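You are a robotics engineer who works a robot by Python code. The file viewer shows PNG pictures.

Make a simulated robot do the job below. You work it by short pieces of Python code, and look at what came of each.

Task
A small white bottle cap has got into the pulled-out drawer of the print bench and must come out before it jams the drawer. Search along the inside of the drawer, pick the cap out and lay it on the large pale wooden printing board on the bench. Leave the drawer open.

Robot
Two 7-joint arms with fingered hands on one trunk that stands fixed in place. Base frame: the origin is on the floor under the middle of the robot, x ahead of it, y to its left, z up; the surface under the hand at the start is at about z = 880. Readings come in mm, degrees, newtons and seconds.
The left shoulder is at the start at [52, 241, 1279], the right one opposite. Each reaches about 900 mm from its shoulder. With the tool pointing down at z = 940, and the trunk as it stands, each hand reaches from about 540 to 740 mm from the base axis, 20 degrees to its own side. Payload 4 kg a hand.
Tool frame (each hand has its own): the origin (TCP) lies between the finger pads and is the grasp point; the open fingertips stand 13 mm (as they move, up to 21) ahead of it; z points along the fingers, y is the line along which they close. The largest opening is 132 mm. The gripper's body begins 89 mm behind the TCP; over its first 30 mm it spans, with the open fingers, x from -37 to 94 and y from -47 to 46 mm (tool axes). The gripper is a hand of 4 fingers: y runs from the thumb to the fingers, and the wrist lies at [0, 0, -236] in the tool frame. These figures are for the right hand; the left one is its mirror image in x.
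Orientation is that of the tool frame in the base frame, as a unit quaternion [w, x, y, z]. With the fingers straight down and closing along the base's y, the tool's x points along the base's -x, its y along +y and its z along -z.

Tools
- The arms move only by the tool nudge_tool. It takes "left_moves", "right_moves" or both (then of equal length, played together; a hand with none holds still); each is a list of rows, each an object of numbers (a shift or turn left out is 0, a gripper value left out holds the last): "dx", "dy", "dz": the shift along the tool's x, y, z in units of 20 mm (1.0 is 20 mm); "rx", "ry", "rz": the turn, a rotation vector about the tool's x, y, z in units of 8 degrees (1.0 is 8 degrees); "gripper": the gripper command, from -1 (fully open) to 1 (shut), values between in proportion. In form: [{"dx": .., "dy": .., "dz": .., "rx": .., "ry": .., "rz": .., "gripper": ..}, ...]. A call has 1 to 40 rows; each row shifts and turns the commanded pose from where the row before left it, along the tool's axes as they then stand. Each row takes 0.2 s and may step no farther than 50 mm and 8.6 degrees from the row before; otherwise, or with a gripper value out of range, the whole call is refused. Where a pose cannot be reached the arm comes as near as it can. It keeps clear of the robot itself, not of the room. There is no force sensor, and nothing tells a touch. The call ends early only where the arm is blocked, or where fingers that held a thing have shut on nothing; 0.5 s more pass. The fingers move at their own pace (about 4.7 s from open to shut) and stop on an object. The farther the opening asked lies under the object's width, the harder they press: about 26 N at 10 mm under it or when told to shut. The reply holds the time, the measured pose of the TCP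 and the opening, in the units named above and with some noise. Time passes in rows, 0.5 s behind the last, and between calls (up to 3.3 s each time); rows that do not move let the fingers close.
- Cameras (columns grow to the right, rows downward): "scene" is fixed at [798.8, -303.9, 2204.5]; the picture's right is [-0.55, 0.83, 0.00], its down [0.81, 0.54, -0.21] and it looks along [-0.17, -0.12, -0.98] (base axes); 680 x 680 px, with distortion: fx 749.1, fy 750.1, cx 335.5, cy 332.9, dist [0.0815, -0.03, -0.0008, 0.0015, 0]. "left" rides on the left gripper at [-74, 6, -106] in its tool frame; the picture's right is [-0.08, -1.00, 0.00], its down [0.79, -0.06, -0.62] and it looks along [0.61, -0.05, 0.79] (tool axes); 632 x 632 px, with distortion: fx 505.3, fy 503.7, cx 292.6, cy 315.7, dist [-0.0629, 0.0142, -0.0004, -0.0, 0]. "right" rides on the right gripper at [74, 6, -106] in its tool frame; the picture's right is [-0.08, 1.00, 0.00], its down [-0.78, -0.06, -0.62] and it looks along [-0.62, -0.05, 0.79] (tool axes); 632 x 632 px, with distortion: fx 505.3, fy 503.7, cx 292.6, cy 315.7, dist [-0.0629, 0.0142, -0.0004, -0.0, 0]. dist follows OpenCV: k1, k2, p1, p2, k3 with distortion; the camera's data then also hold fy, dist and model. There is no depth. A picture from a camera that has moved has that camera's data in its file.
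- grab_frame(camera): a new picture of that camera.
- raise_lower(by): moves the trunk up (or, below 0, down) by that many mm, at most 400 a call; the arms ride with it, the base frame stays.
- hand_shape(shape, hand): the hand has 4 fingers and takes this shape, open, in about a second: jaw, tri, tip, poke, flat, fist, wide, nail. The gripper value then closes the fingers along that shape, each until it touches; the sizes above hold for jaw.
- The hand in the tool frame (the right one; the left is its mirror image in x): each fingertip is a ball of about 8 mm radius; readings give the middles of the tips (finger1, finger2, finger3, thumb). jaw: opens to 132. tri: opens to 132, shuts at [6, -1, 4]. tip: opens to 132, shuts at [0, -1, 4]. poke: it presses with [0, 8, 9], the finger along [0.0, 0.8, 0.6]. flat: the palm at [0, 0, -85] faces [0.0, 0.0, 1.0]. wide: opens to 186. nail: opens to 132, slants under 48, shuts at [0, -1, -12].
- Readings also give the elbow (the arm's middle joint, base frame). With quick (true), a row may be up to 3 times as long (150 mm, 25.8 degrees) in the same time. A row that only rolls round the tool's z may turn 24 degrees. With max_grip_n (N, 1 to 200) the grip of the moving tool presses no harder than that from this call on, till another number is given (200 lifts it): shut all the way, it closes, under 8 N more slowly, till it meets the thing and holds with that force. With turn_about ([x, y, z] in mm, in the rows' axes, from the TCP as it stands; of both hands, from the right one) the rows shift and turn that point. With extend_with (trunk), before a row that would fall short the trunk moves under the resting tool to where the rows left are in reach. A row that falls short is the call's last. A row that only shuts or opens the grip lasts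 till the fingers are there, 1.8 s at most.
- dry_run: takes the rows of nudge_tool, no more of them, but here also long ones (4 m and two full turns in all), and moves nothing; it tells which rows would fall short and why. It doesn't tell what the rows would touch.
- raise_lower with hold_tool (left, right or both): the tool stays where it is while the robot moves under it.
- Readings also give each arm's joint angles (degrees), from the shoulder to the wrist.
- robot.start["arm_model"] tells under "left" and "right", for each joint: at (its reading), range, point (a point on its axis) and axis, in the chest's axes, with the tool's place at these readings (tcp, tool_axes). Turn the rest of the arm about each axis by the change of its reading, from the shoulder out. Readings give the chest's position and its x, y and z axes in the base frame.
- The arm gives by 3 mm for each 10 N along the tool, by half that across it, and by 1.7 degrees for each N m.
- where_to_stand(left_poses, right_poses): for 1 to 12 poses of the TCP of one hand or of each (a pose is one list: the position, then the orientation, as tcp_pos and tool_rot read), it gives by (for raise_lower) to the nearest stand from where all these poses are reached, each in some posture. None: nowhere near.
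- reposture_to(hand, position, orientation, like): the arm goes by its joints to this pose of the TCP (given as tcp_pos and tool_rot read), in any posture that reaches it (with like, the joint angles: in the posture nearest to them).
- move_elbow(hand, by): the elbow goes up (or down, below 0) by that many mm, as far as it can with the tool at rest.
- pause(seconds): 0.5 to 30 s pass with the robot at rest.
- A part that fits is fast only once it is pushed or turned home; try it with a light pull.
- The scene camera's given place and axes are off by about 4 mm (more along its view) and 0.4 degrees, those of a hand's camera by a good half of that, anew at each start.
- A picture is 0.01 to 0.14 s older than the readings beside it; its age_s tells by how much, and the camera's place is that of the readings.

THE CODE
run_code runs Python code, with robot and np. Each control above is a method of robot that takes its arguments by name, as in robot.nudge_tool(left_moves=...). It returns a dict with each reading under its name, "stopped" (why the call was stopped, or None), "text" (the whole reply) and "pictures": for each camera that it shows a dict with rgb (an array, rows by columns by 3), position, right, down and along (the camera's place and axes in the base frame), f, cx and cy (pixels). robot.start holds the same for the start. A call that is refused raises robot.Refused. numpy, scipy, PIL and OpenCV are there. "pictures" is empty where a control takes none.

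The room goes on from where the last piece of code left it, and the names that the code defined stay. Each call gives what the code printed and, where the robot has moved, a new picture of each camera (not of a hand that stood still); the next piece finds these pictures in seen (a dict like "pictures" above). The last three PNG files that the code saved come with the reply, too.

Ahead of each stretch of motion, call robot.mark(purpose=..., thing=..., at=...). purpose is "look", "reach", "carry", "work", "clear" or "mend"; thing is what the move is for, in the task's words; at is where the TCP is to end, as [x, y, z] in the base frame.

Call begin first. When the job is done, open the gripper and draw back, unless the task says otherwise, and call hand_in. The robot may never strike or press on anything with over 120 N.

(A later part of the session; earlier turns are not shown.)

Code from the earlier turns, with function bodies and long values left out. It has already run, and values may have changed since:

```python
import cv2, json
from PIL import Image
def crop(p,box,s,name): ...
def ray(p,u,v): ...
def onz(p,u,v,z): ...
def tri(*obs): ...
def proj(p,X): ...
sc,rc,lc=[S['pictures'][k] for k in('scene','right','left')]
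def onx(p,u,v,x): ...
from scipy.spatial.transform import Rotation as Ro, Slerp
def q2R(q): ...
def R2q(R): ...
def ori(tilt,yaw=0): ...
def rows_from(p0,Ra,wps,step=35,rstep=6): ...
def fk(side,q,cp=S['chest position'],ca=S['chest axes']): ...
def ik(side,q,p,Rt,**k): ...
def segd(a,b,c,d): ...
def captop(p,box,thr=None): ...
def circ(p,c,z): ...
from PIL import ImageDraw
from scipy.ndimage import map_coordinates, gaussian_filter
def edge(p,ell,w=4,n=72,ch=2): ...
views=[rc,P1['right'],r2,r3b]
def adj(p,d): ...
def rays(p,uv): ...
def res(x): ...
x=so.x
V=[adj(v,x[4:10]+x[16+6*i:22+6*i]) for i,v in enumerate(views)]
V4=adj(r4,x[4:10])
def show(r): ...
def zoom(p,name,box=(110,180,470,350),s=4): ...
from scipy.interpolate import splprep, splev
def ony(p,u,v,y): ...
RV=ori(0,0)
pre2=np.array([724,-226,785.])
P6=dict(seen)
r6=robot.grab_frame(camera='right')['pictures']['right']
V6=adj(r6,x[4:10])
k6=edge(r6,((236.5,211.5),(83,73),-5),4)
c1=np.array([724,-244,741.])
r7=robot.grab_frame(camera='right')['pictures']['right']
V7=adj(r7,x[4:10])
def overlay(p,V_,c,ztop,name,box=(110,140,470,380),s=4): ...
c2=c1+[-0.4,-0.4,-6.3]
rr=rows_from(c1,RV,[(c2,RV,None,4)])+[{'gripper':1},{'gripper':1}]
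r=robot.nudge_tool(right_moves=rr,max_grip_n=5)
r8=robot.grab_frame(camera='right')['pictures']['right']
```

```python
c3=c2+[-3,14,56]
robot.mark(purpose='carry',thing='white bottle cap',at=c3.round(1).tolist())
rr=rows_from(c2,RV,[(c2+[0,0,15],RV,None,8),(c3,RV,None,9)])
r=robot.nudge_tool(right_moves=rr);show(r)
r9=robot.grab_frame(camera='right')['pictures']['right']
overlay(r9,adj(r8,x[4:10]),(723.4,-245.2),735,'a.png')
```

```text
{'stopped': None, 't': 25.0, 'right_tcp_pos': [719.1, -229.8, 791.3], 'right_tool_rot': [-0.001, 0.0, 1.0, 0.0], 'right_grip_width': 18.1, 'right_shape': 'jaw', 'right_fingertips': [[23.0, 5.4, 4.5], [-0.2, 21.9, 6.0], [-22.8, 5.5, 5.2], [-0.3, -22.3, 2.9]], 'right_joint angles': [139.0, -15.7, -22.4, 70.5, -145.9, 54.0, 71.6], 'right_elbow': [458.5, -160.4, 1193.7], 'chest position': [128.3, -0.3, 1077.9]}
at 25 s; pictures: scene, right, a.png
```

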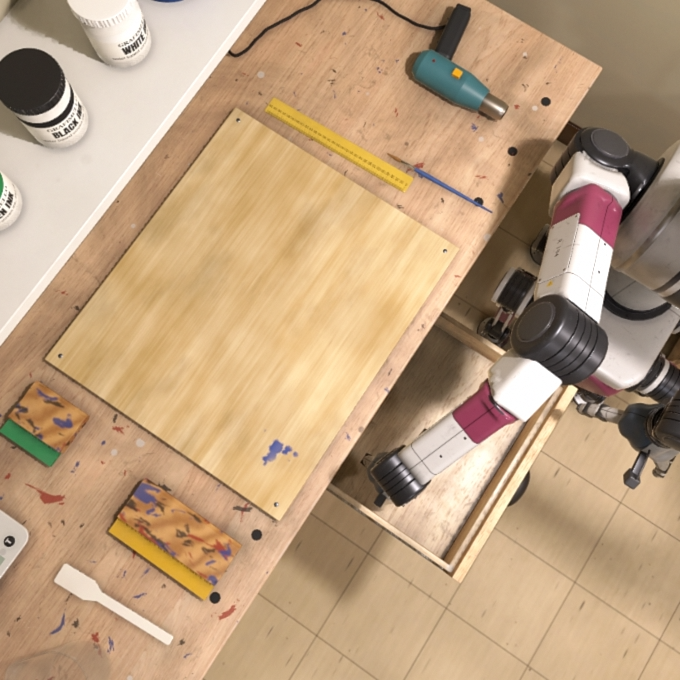

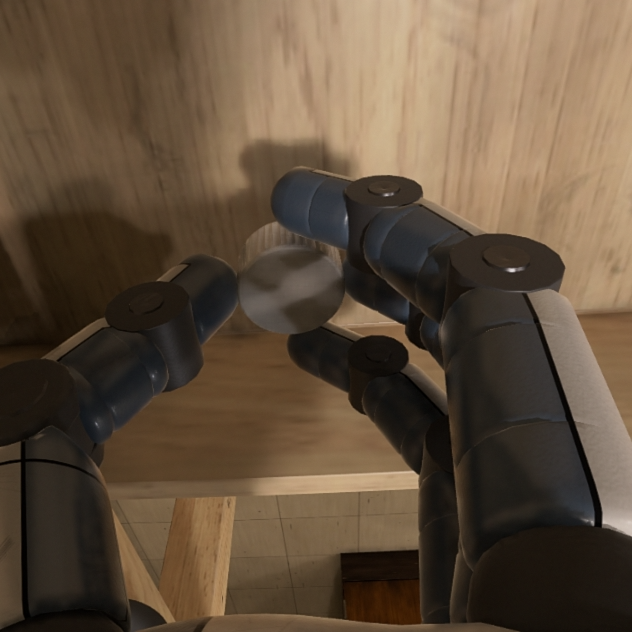

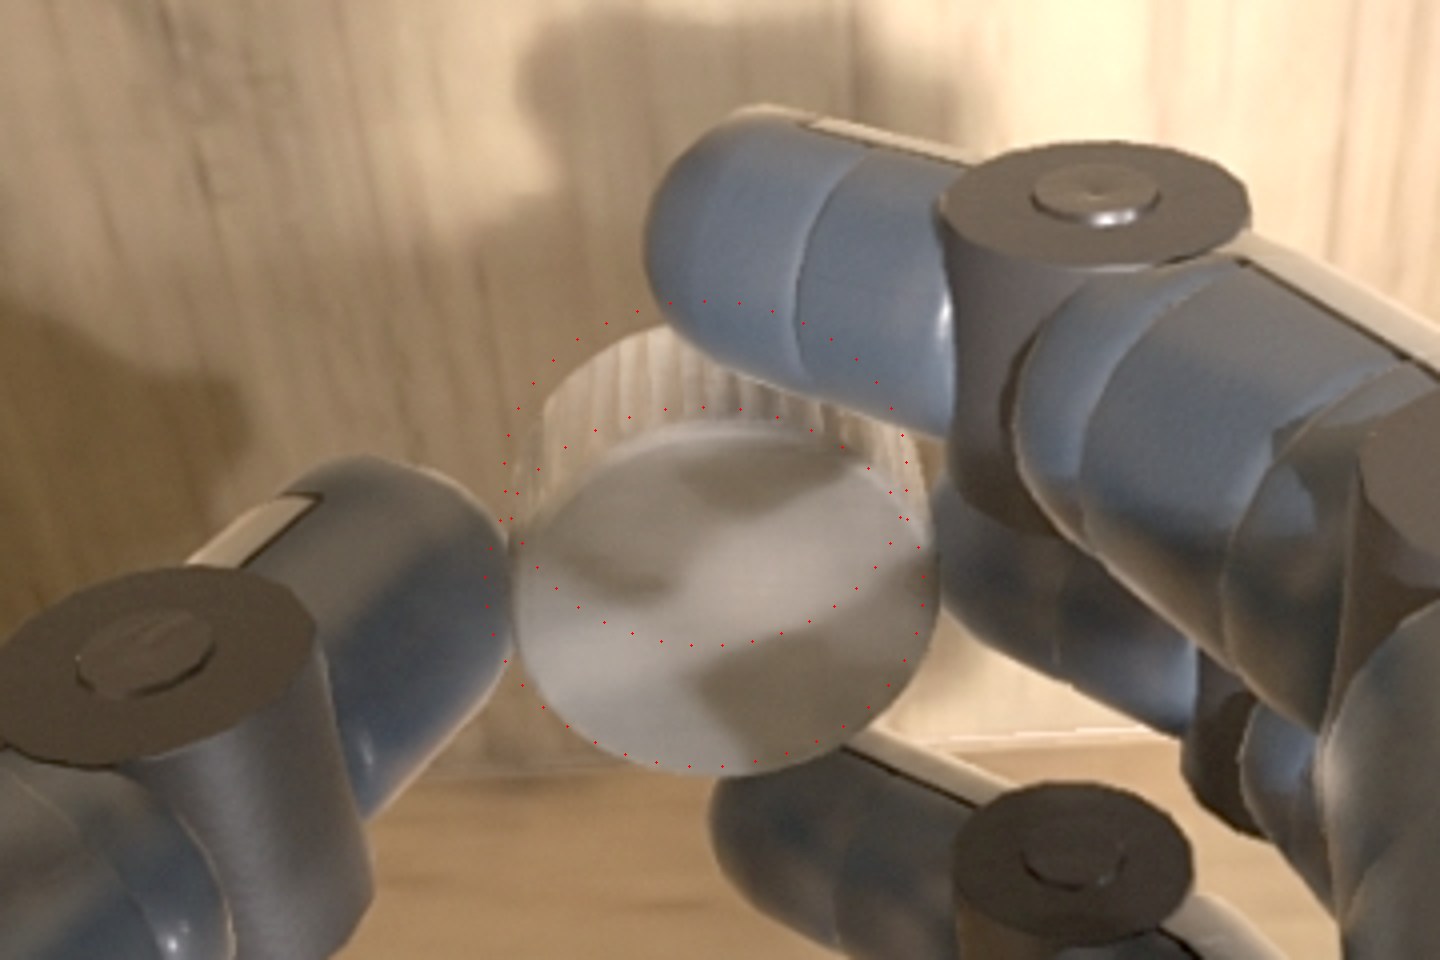

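```python
RP=ori(0,-8)
H=np.array([680,-490,932.])
pts=np.array([c3,[715,-229,845],[708,-238,900],[702,-275,940],[694,-350,955],[685,-435,950],H])
tck,_=splprep(pts.T,s=0,k=3);dense=np.array(splev(np.linspace(0,1,400),tck)).T
sl=np.r_[0,np.cumsum(np.linalg.norm(np.diff(dense,axis=0),axis=1))]
n=20;tt=np.linspace(0,1,n+1)[1:];ss=(0.35*tt+0.65*(3*tt**2-2*tt**3))
SL=Slerp([0,1],Ro.concatenate([RV,RP]))
wps=[([np.interp(s*sl[-1],sl,dense[:,k]) for k in range(3)],SL(np.clip((s-.25)/.75,0,1)),None,50) for s in ss]
rr=rows_from(c3,RV,wps)
d=robot.dry_run(right_moves=rr+rows_from(H,RP,[(H-[0,0,28],RP,None),(H+[-10,0,70],RP,None)]));print(d['text'])
if d['text'].startswith('every row'):
    robot.mark(purpose='carry',thing='white bottle cap',at=[680,-490,908])
    r=robot.nudge_tool(right_moves=rr);show(r)
```

```text
every row is in reach
right fingertips at the last pose, as now bent (base frame): [[648.0, -480.0, 997.0], [673.0, -468.0, 996.0], [693.0, -487.0, 997.0], [667.0, -511.0, 999.0]]
{'stopped': None, 't': 29.4, 'right_tcp_pos': [679.7, -490.6, 931.6], 'right_tool_rot': [-0.001, 0.068, 0.998, 0.001], 'right_grip_width': 15.6, 'right_shape': 'jaw', 'right_fingertips': [[23.3, 4.7, 3.7], [0.4, 20.9, 5.9], [-23.6, 5.2, 5.4], [0.1, -21.9, 4.2]], 'right_joint angles': [144.5, 3.2, -48.1, 62.5, -140.5, 74.1, 52.3], 'right_elbow': [448.5, -282.5, 1232.5], 'chest position': [128.6, 0.8, 1078.2]}
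at 29 s; pictures: scene, right
```

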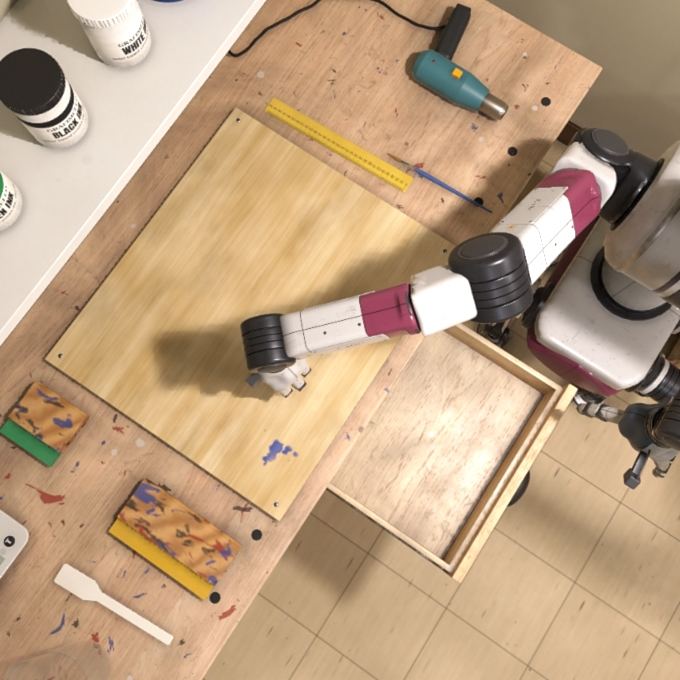

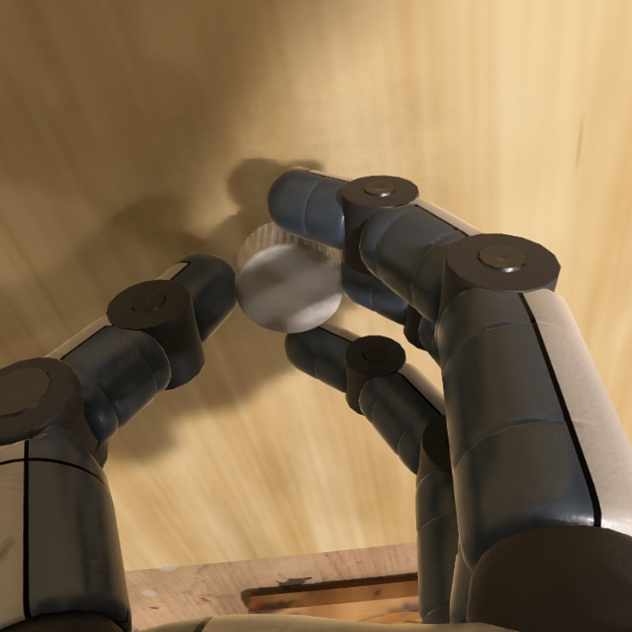

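```python
r10=robot.grab_frame(camera='right')['pictures']['right'];V10=adj(r10,x[4:10])
def vedge(p,u,v0,v1):
    c=p['rgb'][v0:v1,u-3:u+4].astype(float).mean(1);q=gaussian_filter(c[:,1],.8);g=np.abs(np.gradient(q));return v0+int(np.argmax(g))
a=[(u,vedge(r10,u,535,578)) for u in(160,250,390)];b=[(u,vedge(views[1],u,192,212)) for u in(20,50,120)];c=[(u,vedge(rc,u,524,538)) for u in(150,230,320)]
print(a,b,c)
for z in(889,892,895,898):
    print(z,[round(onz(V10,*k,z)[0],1) for k in a],[round(onz(V[1],*k,z)[0],1) for k in b],[round(onz(V[0],*k,z)[0],1) for k in c])
```

```text
[(160, 568), (250, 559), (390, 575)] [(20, 205), (50, 202), (120, 197)] [(150, 534), (230, 532), (320, 529)]
889 [np.float64(896.3), np.float64(896.2), np.float64(937.1)] [np.float64(896.2), np.float64(895.8), np.float64(897.3)] [np.float64(895.4), np.float64(896.8), np.float64(898.3)]
892 [np.float64(890.4), np.float64(890.4), np.float64(930.4)] [np.float64(892.5), np.float64(892.1), np.float64(893.6)] [np.float64(890.0), np.float64(891.3), np.float64(892.9)]
895 [np.float64(884.6), np.float64(884.5), np.float64(923.7)] [np.float64(888.8), np.float64(888.5), np.float64(889.9)] [np.float64(884.6), np.float64(885.9), np.float64(887.4)]
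898 [np.float64(878.7), np.float64(878.7), np.float64(917.0)] [np.float64(885.1), np.float64(884.8), np.float64(886.2)] [np.float64(879.2), np.float64(880.5), np.float64(882.0)]
at 29 s; pictures: none, as the robot has not moved
```

```python
c4=np.array([680,-490,906.5])
robot.mark(purpose='carry',thing='white bottle cap',at=c4.tolist())
r=robot.nudge_tool(right_moves=rows_from(H,RP,[(c4+[0,0,7],RP,None,10),(c4,RP,None,4)]));show(r)
zoom(robot.grab_frame(camera='right')['pictures']['right'],'a.png',(110,140,470,380))
```

```text
{'stopped': None, 't': 30.5, 'right_tcp_pos': [679.9, -489.4, 909.5], 'right_tool_rot': [0.0, 0.068, 0.998, 0.0], 'right_grip_width': 15.7, 'right_shape': 'jaw', 'right_fingertips': [[23.3, 4.7, 3.7], [0.3, 21.1, 5.3], [-23.6, 5.2, 5.4], [0.1, -21.9, 4.2]], 'right_joint angles': [142.7, 3.0, -47.5, 64.0, -139.2, 71.3, 51.5], 'right_elbow': [451.8, -279.2, 1222.4], 'chest position': [128.7, 0.6, 1078.0]}
at 30 s; pictures: scene, right, a.png
```

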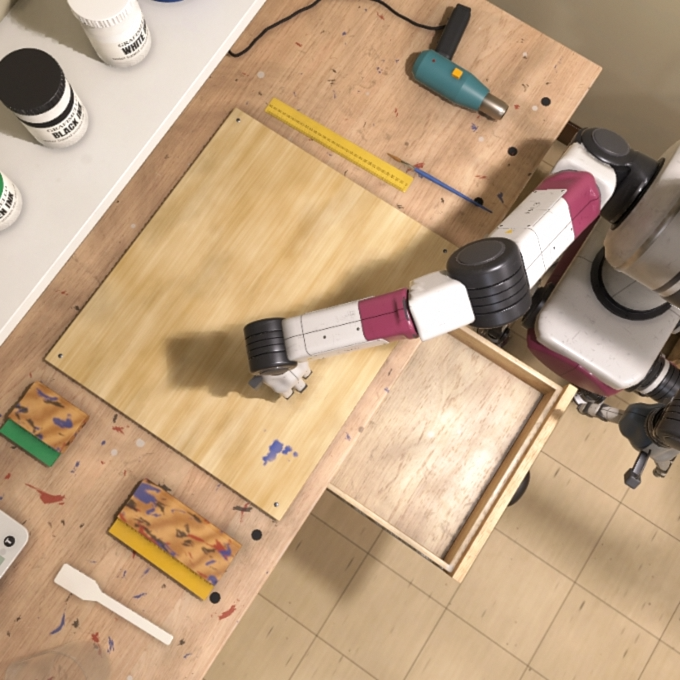

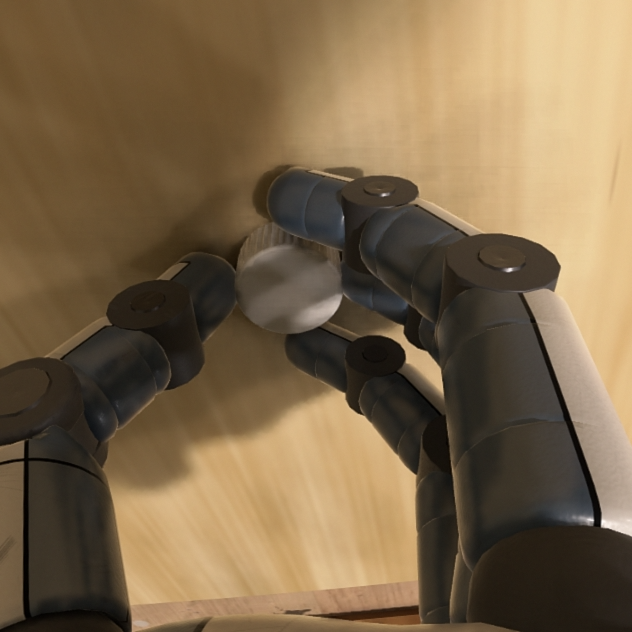

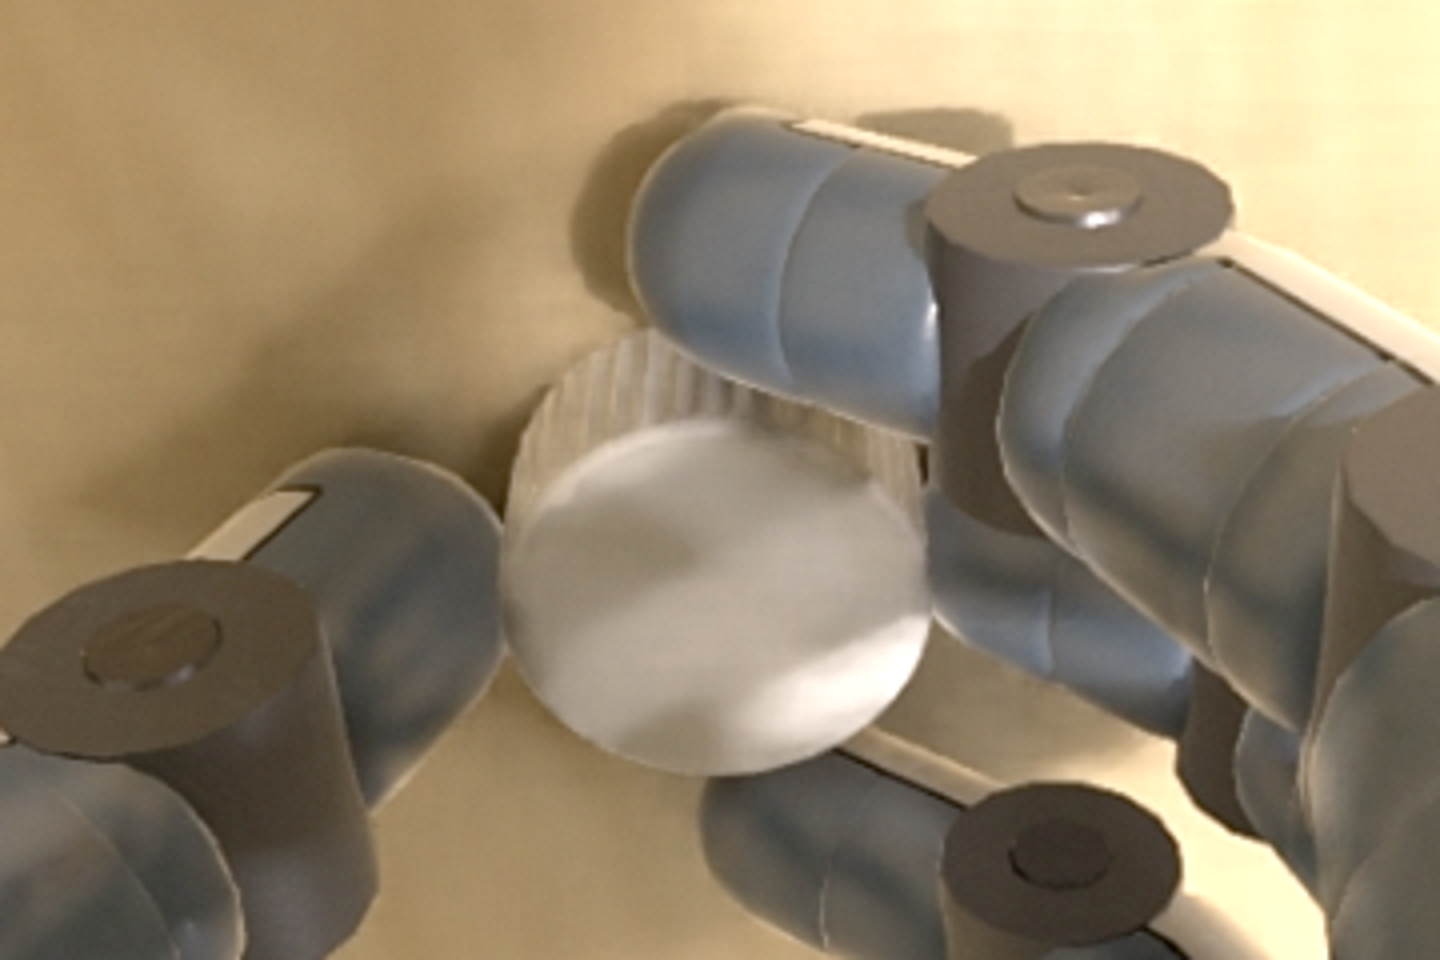

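```python
c5=np.array([640,-480,1020.])
robot.mark(purpose='clear',thing='white bottle cap',at=c5.tolist())
rr=[{'dz':0.06},{'gripper':0.2}]+rows_from(c4-[0,0,1.2],RP,[(c4+[0,0,24],RP,None,9),(c5,RP,-1,20)])
d=robot.dry_run(right_moves=rr);print(d['text'])
if d['text'].startswith('every row'):
    r=robot.nudge_tool(right_moves=rr);show(r)
```

```text
every row is in reach
right fingertips at the last pose, as now bent (base frame): [[618.0, -471.0, 1016.0], [642.0, -459.0, 1015.0], [663.0, -478.0, 1015.0], [637.0, -501.0, 1016.0]]
{'stopped': None, 't': 35.1, 'right_tcp_pos': [638.5, -480.0, 1021.4], 'right_tool_rot': [-0.001, 0.069, 0.998, 0.001], 'right_grip_width': 131.2, 'right_shape': 'jaw', 'right_fingertips': [[23.1, 74.4, 4.7], [-0.4, 74.6, 3.9], [-23.0, 73.9, 6.0], [0.3, -75.6, 2.6]], 'right_joint angles': [151.7, -3.3, -57.6, 69.5, -137.4, 82.3, 46.9], 'right_elbow': [425.7, -246.8, 1277.9], 'chest position': [128.5, -0.4, 1079.1]}
at 35 s; pictures: scene, right
```

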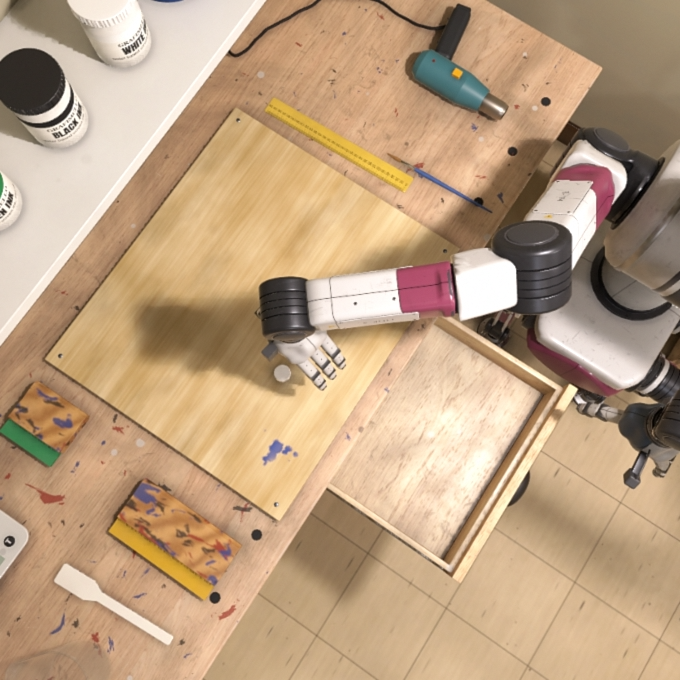

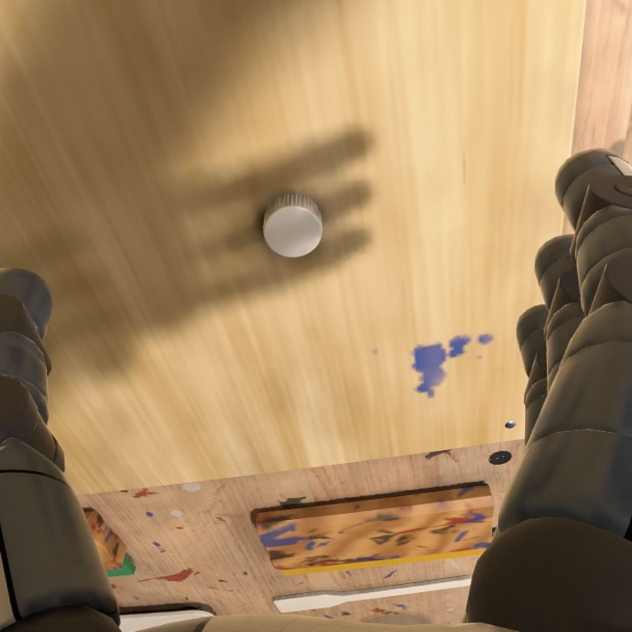

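Request:
hand_in()

```text
Handed in.
```

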